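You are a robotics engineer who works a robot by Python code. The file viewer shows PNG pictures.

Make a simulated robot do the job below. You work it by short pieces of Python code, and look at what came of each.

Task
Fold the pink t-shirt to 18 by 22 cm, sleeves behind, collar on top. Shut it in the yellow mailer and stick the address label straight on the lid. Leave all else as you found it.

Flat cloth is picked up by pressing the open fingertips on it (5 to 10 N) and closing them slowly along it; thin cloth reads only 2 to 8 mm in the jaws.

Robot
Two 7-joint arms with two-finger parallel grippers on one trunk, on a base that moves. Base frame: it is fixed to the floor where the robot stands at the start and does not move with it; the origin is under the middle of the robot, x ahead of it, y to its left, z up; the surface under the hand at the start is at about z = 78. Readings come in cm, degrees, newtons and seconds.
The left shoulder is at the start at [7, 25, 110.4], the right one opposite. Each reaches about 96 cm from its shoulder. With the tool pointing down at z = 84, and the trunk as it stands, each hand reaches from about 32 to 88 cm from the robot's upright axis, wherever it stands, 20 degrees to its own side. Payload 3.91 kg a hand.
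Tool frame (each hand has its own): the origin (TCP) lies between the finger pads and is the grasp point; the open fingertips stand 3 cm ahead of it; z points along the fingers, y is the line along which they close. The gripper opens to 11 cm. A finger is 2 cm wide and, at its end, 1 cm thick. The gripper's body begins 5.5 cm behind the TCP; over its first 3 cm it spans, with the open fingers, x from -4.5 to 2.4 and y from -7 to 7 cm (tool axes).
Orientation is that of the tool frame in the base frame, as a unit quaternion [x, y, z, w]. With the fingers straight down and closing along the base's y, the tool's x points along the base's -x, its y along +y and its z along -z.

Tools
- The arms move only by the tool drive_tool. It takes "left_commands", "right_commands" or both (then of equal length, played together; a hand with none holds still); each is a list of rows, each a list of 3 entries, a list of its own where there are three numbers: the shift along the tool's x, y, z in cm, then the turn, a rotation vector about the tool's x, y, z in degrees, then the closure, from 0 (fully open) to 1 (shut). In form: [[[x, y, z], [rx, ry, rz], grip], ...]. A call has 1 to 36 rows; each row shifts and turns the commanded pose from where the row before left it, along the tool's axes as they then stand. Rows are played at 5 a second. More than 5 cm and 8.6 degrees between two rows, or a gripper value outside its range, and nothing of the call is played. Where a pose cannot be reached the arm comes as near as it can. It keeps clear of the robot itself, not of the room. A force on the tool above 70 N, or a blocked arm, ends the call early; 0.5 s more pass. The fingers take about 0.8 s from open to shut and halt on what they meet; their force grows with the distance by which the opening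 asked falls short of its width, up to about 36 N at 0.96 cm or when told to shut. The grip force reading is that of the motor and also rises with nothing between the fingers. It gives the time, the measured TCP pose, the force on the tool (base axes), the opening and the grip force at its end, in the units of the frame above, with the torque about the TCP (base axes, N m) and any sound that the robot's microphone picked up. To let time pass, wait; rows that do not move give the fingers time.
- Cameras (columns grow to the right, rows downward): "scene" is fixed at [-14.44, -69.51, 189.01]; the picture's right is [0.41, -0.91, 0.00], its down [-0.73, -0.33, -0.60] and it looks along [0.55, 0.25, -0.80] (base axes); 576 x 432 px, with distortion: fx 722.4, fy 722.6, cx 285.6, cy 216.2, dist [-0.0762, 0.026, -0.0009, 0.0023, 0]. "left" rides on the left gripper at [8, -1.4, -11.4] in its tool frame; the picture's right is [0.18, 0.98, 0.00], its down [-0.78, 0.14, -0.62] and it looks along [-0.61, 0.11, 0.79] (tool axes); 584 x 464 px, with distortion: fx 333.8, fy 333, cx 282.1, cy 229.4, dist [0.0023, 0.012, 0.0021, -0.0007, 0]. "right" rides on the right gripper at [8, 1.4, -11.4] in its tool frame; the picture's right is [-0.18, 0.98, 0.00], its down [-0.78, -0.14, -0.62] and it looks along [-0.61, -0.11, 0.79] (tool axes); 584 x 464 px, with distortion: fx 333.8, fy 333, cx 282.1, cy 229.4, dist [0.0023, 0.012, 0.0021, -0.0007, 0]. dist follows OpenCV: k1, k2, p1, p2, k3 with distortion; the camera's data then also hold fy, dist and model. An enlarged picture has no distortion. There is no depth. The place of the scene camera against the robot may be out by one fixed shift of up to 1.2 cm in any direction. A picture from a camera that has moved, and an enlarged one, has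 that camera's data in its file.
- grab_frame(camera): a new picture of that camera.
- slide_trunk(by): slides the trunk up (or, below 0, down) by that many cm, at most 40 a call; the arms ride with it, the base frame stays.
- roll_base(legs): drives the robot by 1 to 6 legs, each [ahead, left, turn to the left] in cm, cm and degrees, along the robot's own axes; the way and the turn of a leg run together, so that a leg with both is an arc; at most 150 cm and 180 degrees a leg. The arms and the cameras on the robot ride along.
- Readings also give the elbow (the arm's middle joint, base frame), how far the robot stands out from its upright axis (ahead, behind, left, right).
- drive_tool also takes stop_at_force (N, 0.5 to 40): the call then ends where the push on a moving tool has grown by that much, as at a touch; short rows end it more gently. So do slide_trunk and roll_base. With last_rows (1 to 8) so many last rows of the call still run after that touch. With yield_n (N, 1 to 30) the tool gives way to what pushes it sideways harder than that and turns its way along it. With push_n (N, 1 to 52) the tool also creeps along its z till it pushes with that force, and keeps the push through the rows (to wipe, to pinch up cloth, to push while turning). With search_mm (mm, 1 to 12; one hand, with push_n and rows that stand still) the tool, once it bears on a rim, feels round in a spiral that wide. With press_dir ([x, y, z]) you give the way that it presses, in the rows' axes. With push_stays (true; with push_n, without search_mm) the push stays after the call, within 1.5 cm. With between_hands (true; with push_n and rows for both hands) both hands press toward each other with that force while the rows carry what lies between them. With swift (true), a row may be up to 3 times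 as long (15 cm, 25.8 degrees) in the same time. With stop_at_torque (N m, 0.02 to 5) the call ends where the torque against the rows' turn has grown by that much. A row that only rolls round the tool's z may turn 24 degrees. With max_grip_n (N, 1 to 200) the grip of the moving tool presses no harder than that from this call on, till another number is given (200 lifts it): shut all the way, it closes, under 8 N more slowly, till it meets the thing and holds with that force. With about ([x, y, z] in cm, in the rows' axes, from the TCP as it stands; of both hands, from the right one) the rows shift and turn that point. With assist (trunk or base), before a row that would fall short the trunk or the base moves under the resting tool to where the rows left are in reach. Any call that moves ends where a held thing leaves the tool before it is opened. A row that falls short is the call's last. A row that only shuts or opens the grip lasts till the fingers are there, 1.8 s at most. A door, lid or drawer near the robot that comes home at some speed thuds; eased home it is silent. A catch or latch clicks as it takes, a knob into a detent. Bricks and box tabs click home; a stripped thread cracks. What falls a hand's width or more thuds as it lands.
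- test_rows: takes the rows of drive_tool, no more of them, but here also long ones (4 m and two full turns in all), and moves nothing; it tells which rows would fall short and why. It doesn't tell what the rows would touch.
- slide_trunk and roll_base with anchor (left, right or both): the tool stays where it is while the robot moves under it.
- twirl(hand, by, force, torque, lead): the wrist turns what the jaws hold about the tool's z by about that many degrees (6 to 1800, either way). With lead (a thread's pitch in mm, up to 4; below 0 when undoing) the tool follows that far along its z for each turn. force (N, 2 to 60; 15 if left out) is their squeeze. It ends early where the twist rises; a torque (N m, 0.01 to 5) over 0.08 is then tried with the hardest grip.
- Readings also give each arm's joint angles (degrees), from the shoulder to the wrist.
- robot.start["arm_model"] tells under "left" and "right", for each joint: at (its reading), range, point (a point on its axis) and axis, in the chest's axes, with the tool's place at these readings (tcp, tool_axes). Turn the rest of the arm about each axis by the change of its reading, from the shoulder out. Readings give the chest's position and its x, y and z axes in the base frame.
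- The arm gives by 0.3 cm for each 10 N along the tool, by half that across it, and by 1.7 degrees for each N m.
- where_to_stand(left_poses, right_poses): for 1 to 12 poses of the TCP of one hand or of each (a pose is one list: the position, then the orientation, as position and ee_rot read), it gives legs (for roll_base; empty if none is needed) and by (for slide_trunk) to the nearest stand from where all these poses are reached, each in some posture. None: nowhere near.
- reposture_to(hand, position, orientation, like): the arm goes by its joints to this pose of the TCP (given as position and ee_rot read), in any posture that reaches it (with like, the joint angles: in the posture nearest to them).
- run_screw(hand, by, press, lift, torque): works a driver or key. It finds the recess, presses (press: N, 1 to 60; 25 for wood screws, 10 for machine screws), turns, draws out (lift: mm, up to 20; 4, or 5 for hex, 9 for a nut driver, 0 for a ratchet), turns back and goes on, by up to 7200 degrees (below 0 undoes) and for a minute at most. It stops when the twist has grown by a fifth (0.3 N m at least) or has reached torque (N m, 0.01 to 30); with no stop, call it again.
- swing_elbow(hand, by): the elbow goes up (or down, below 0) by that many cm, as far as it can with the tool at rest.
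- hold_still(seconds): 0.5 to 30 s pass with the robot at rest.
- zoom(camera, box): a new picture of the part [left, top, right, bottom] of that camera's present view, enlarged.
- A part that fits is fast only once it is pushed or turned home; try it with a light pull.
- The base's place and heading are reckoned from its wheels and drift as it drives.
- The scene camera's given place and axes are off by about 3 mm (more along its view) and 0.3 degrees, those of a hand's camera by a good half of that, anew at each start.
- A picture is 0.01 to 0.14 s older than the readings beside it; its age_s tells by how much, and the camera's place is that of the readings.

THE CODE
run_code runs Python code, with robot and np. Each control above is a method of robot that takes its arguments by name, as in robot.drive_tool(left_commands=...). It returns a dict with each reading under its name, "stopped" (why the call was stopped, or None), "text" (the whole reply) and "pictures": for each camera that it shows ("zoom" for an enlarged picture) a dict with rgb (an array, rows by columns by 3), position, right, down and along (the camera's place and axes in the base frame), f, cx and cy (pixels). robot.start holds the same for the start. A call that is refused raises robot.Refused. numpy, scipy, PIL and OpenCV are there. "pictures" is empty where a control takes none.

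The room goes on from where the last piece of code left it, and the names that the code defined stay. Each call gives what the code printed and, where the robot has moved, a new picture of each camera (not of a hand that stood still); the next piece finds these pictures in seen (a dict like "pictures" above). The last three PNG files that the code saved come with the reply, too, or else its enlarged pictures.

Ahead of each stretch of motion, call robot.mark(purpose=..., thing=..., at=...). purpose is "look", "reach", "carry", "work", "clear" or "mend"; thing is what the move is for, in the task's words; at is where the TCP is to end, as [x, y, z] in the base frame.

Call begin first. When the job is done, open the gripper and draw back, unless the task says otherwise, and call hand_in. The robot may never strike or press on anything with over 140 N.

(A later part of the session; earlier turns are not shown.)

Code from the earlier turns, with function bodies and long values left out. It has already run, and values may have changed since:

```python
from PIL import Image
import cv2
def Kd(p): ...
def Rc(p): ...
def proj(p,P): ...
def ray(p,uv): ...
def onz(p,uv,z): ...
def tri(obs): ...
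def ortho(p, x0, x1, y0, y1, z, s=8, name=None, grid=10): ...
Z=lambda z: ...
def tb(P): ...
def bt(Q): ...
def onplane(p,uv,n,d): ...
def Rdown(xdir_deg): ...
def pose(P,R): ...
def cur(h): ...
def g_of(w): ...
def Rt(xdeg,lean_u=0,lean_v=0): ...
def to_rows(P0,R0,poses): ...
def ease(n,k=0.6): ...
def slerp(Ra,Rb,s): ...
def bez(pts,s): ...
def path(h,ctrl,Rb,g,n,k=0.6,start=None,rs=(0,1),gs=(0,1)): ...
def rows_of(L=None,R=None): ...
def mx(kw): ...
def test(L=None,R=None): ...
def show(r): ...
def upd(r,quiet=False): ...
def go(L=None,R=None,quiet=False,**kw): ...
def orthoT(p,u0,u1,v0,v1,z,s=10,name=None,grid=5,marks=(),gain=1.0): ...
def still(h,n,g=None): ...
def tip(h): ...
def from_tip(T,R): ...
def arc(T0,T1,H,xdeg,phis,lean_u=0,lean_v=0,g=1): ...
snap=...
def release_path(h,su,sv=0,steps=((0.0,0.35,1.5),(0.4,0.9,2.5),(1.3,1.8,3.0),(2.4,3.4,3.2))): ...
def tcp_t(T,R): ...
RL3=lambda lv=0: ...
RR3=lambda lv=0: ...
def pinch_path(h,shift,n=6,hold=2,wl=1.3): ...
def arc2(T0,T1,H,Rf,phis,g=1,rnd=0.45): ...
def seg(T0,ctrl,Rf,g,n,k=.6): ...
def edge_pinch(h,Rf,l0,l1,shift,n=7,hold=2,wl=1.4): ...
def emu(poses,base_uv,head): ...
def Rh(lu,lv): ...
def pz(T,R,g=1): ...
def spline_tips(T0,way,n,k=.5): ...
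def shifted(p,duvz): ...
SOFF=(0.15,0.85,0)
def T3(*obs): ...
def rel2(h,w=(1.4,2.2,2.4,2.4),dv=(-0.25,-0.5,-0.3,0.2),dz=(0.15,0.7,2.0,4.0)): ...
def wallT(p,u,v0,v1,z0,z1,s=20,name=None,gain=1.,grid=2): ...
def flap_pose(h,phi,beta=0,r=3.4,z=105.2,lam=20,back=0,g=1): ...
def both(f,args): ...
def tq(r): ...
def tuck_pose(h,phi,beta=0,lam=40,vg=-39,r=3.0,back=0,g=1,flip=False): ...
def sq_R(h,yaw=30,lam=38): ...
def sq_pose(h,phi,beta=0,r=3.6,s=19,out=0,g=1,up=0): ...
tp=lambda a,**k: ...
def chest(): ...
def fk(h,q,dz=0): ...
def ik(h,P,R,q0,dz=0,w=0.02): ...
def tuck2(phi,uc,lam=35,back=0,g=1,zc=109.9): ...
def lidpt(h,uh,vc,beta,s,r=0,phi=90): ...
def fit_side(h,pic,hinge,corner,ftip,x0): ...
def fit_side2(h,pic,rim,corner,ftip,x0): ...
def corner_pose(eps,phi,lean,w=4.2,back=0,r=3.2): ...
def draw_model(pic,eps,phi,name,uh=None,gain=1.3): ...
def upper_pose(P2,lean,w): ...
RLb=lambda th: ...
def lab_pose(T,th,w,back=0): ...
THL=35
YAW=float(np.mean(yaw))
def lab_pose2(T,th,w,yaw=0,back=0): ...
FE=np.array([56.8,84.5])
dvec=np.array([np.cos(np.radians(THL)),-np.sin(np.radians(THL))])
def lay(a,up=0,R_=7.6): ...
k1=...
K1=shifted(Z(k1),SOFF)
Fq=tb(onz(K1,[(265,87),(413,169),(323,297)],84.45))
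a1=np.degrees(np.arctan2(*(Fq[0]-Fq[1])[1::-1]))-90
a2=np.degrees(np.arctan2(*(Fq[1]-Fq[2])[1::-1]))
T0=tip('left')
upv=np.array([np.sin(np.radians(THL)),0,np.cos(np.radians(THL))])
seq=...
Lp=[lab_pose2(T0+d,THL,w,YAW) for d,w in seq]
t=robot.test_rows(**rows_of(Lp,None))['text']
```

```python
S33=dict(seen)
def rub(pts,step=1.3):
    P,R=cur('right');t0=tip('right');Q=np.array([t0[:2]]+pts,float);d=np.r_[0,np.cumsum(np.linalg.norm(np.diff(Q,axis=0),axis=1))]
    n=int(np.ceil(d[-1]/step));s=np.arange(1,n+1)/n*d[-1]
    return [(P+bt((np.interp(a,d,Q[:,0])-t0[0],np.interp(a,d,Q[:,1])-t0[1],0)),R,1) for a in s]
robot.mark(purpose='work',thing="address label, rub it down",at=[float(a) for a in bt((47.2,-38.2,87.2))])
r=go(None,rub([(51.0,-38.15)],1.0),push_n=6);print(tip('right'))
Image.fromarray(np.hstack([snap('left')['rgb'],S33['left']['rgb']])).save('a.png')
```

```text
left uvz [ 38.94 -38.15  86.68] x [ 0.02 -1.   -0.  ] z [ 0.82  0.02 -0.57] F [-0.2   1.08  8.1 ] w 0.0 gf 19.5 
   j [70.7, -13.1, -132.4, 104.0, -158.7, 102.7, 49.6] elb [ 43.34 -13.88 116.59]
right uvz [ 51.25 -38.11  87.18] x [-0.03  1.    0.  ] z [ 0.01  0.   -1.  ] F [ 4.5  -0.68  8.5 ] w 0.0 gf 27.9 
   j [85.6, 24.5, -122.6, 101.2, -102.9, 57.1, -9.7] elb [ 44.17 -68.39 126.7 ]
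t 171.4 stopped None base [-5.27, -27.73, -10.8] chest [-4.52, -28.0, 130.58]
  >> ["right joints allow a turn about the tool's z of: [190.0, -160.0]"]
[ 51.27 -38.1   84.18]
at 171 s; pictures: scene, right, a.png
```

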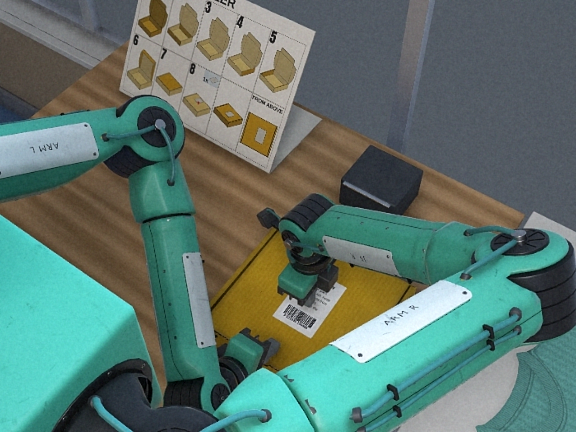

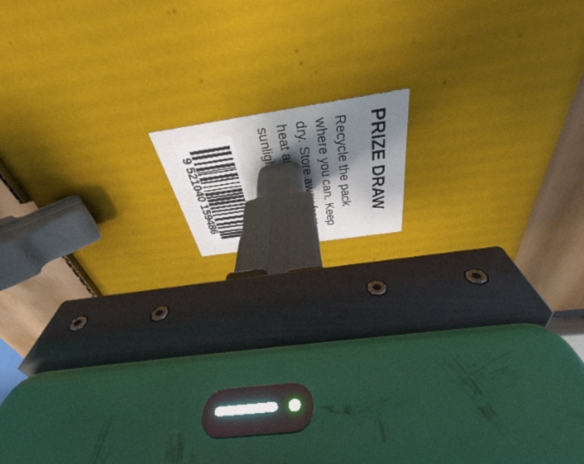

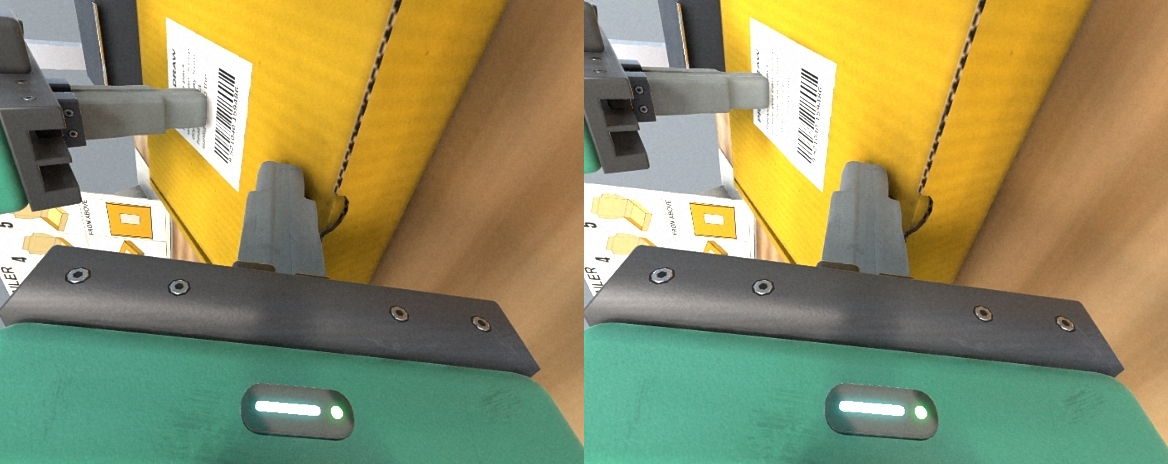

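```python
Rp=rub([(47.1,-38.2),(47.0,-36.4),(47.6,-35.8),(55.3,-35.6),(55.9,-36.2),(56.0,-39.8),(55.4,-40.4),(47.1,-40.6)],1.35)
t=robot.test_rows(**rows_of(None,Rp))['text'];print(t,mx(rows_of(None,Rp)))
if t.startswith('every'):
    robot.mark(purpose='work',thing="address label, rub it down",at=[float(a) for a in Rp[-1][0]])
    r=go(None,Rp+[Rp[-1]],push_n=6);print(tip('right'))
    Image.fromarray(snap('left')['rgb']).save('a.png')
```

```text
every row is in reach {'right_commands': (np.float64(1.34), np.float64(0.0), 21)}
left uvz [ 38.8  -38.27  86.66] x [ 0.02 -1.   -0.  ] z [ 0.82  0.01 -0.57] F [-2.67  0.11  8.4 ] w 0.0 gf 19.9 
   j [70.6, -13.2, -132.4, 104.0, -158.7, 102.6, 49.7] elb [ 43.32 -13.9  116.49]
right uvz [ 46.81 -40.66  87.14] x [-0.02  1.    0.  ] z [ 0.  0. -1.] F [ 3.88 -0.08  3.7 ] w 0.0 gf 27.9 
   j [84.0, 29.9, -122.2, 109.4, -109.1, 59.2, -5.2] elb [ 42.36 -71.78 125.8 ]
t 176.0 stopped None base [-5.28, -27.73, -10.8] chest [-4.6, -28.02, 130.55]
  >> ["right joints allow a turn about the tool's z of: [190.0, -170.0]"]
[ 46.82 -40.65  84.14]
at 176 s; pictures: scene, right, a.png
```

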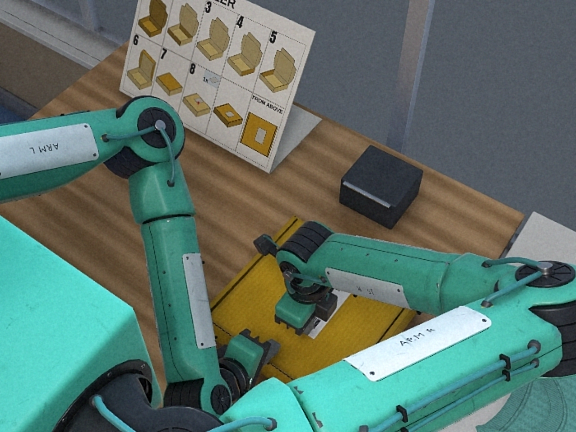

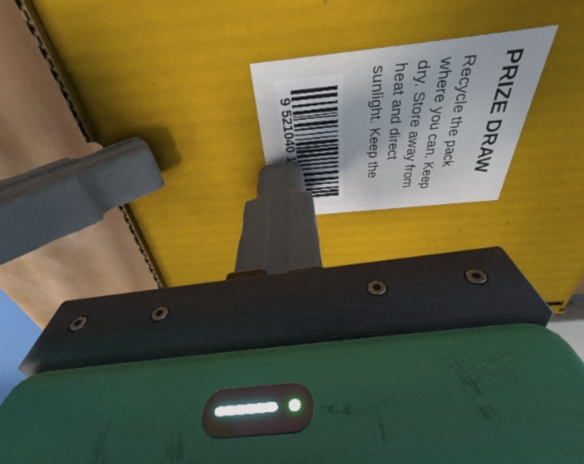

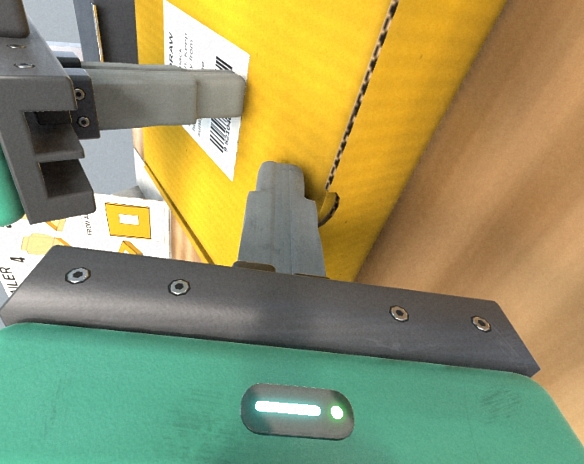

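```python
TL,TR=tip('left'),tip('right');RL0,RR0=cur('left')[1],cur('right')[1]
RLe=Rt(270,-15,15);RRe=Rt(90,0,-20)
Lp=[pz(T,slerp(RL0,RLe,np.clip((s-.15)/.85,0,1)),1-np.clip((s-.3)/.5,0,1)) for s,T in spline_tips(TL,[TL+np.array([-.2,0.1,2]),(41,-33,91),(43,-22,97),(45,-10,100)],14,.9)]
Rp=[pz(T,slerp(RR0,RRe,np.clip((s-.15)/.85,0,1)),1-np.clip((s-.3)/.5,0,1)) for s,T in spline_tips(TR,[TR+np.array([0,0,2.5]),(48,-44,93),(49.5,-52,99),(50,-60,102)],14,.9)]
t=robot.test_rows(**rows_of(Lp,Rp))['text'];print(t,mx(rows_of(Lp,Rp)))
if t.startswith('every'):
    robot.mark(purpose='clear',thing="yellow mailer",at=[float(a) for a in Rp[-1][0]])
    r=go(Lp,Rp,max_grip_n=200)
    k1=robot.zoom(camera='scene',box=[180,205,440,430]);k2=robot.zoom(camera='scene',box=[260,255,370,345])
```

```text
every row is in reach {'left_commands': (np.float64(3.89), np.float64(5.39), 14), 'right_commands': (np.float64(3.26), np.float64(2.53), 14)}
left uvz [ 44.39  -9.07 102.55] x [-0.03 -0.97  0.25] z [ 0.26 -0.25 -0.93] F [-0.23  0.16  0.1 ] w 11.0 gf 0.0 
   j [102.7, 56.3, -124.3, 134.9, -117.1, 51.7, -3.1] elb [ 30.64  28.99 134.39]
right uvz [ 50.02 -61.04 104.58] x [-0.    0.94  0.35] z [-0.    0.35 -0.94] F [-0.06 -0.22 -0.2 ] w 11.0 gf 0.1 
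   j [98.6, 70.7, -112.4, 113.8, -76.7, 62.8, -53.2] elb [ 22.08 -90.46 131.79]
t 179.3 stopped None base [-5.28, -27.73, -10.8] chest [-4.6, -27.97, 130.29]
  >> ["left joints allow a turn about the tool's z of: [180.0, -180.0]", "right joints allow a turn about the tool's z of: [230.0, -120.0]"]
at 179 s; pictures: scene, right, left, 266_zoom.png, 267_zoom.png
```

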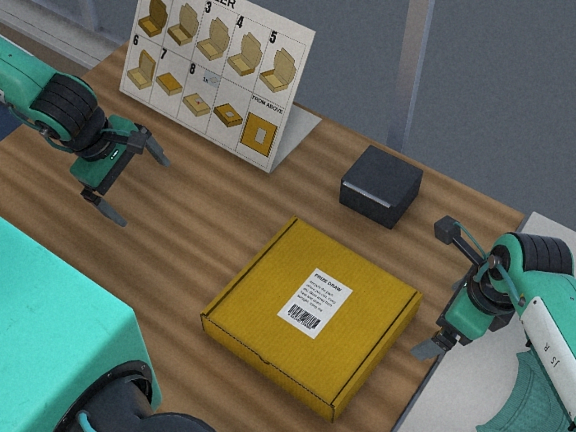

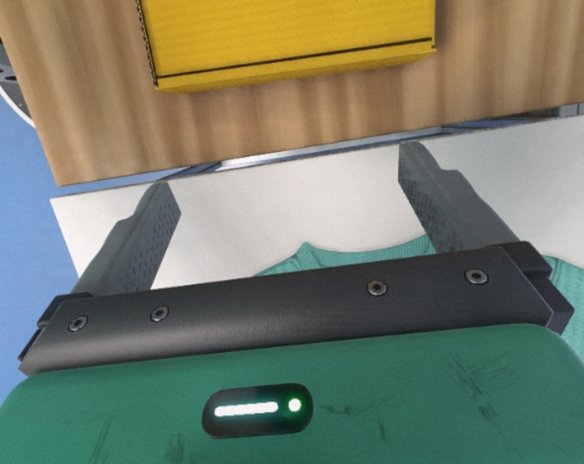

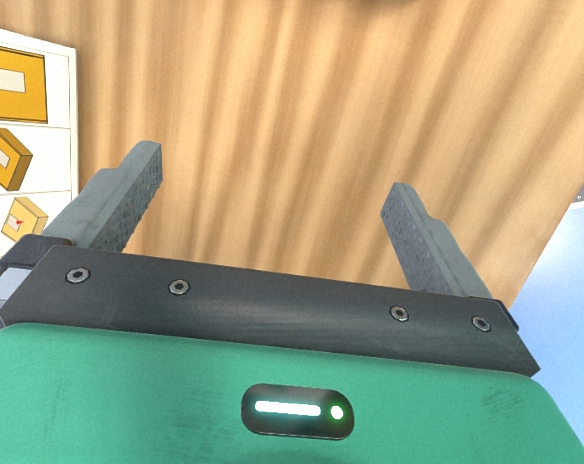

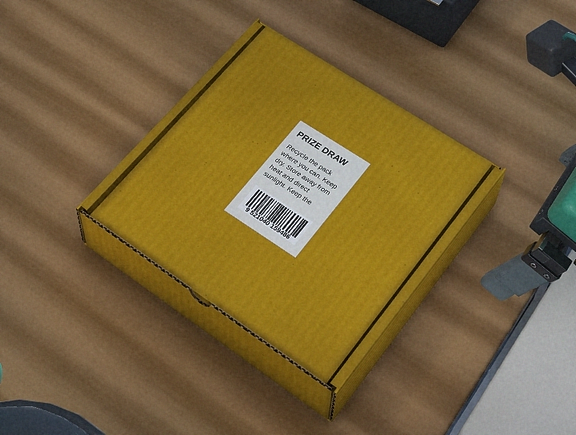

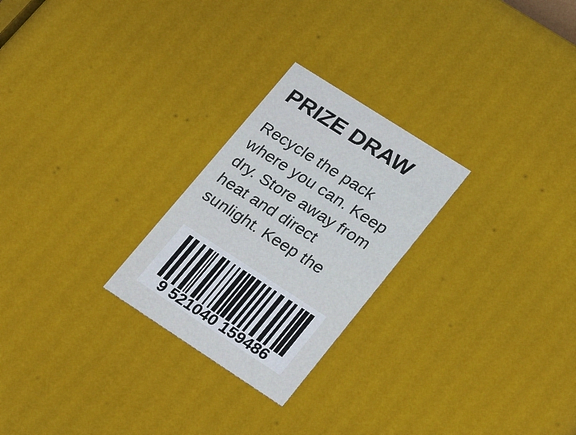

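```python
K=shifted(Z(k1),SOFF);K2=shifted(Z(k2),SOFF)
Q=tb(onz(K,[(88,213),(264,26),(330,383),(493,166)],84.4));Lb=tb(onz(K2,[(103,286),(295,62),(281,406),(471,171)],84.4))
ang=lambda Q:np.mean([np.degrees(np.arctan2(*(Q[1]-Q[0])[1::-1])),np.degrees(np.arctan2(*(Q[3]-Q[2])[1::-1]))])
print('lid',ang(Q),Q.mean(0),'label',ang(Lb),Lb.mean(0))
b0=robot.zoom(camera='scene',box=[190,300,350,425])
upd(robot.hold_still(seconds=5),quiet=True)
b1=robot.zoom(camera='scene',box=[190,300,350,425])
g=lambda z:cv2.cvtColor(Z(z)['rgb'],cv2.COLOR_RGB2GRAY).astype(np.float32)
print('shift px',cv2.phaseCorrelate(g(b0),g(b1)))
```

```text
lid -2.1917643828838997 [ 51.49 -38.83  84.4 ] label -1.811986848074927 [ 51.91 -39.02  84.4 ]
shift px ((0.00826827728809576, -0.04288728173995082), 0.8709652364989857)
at 184 s; pictures: scene, 269_zoom.png, 271_zoom.png
```

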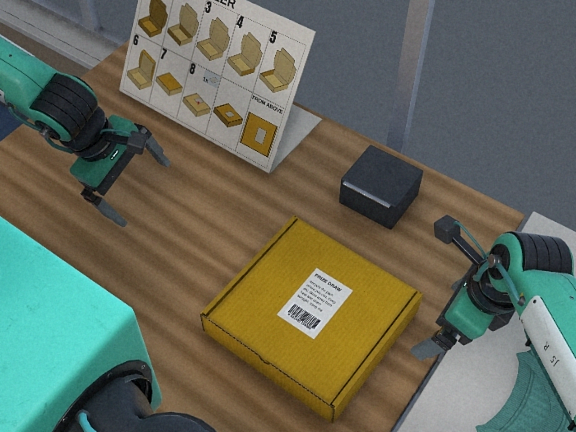

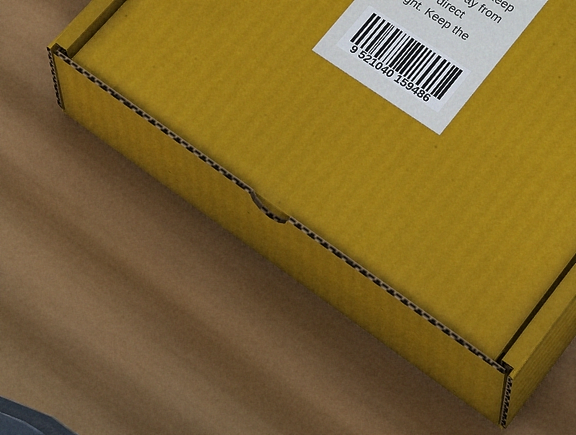

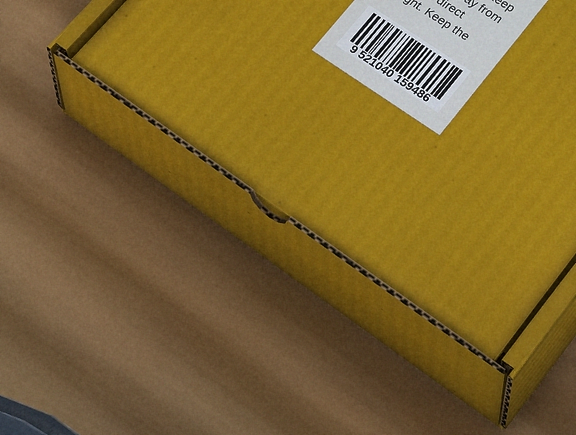

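Request:
hand_in()

```text
Handed in.
```

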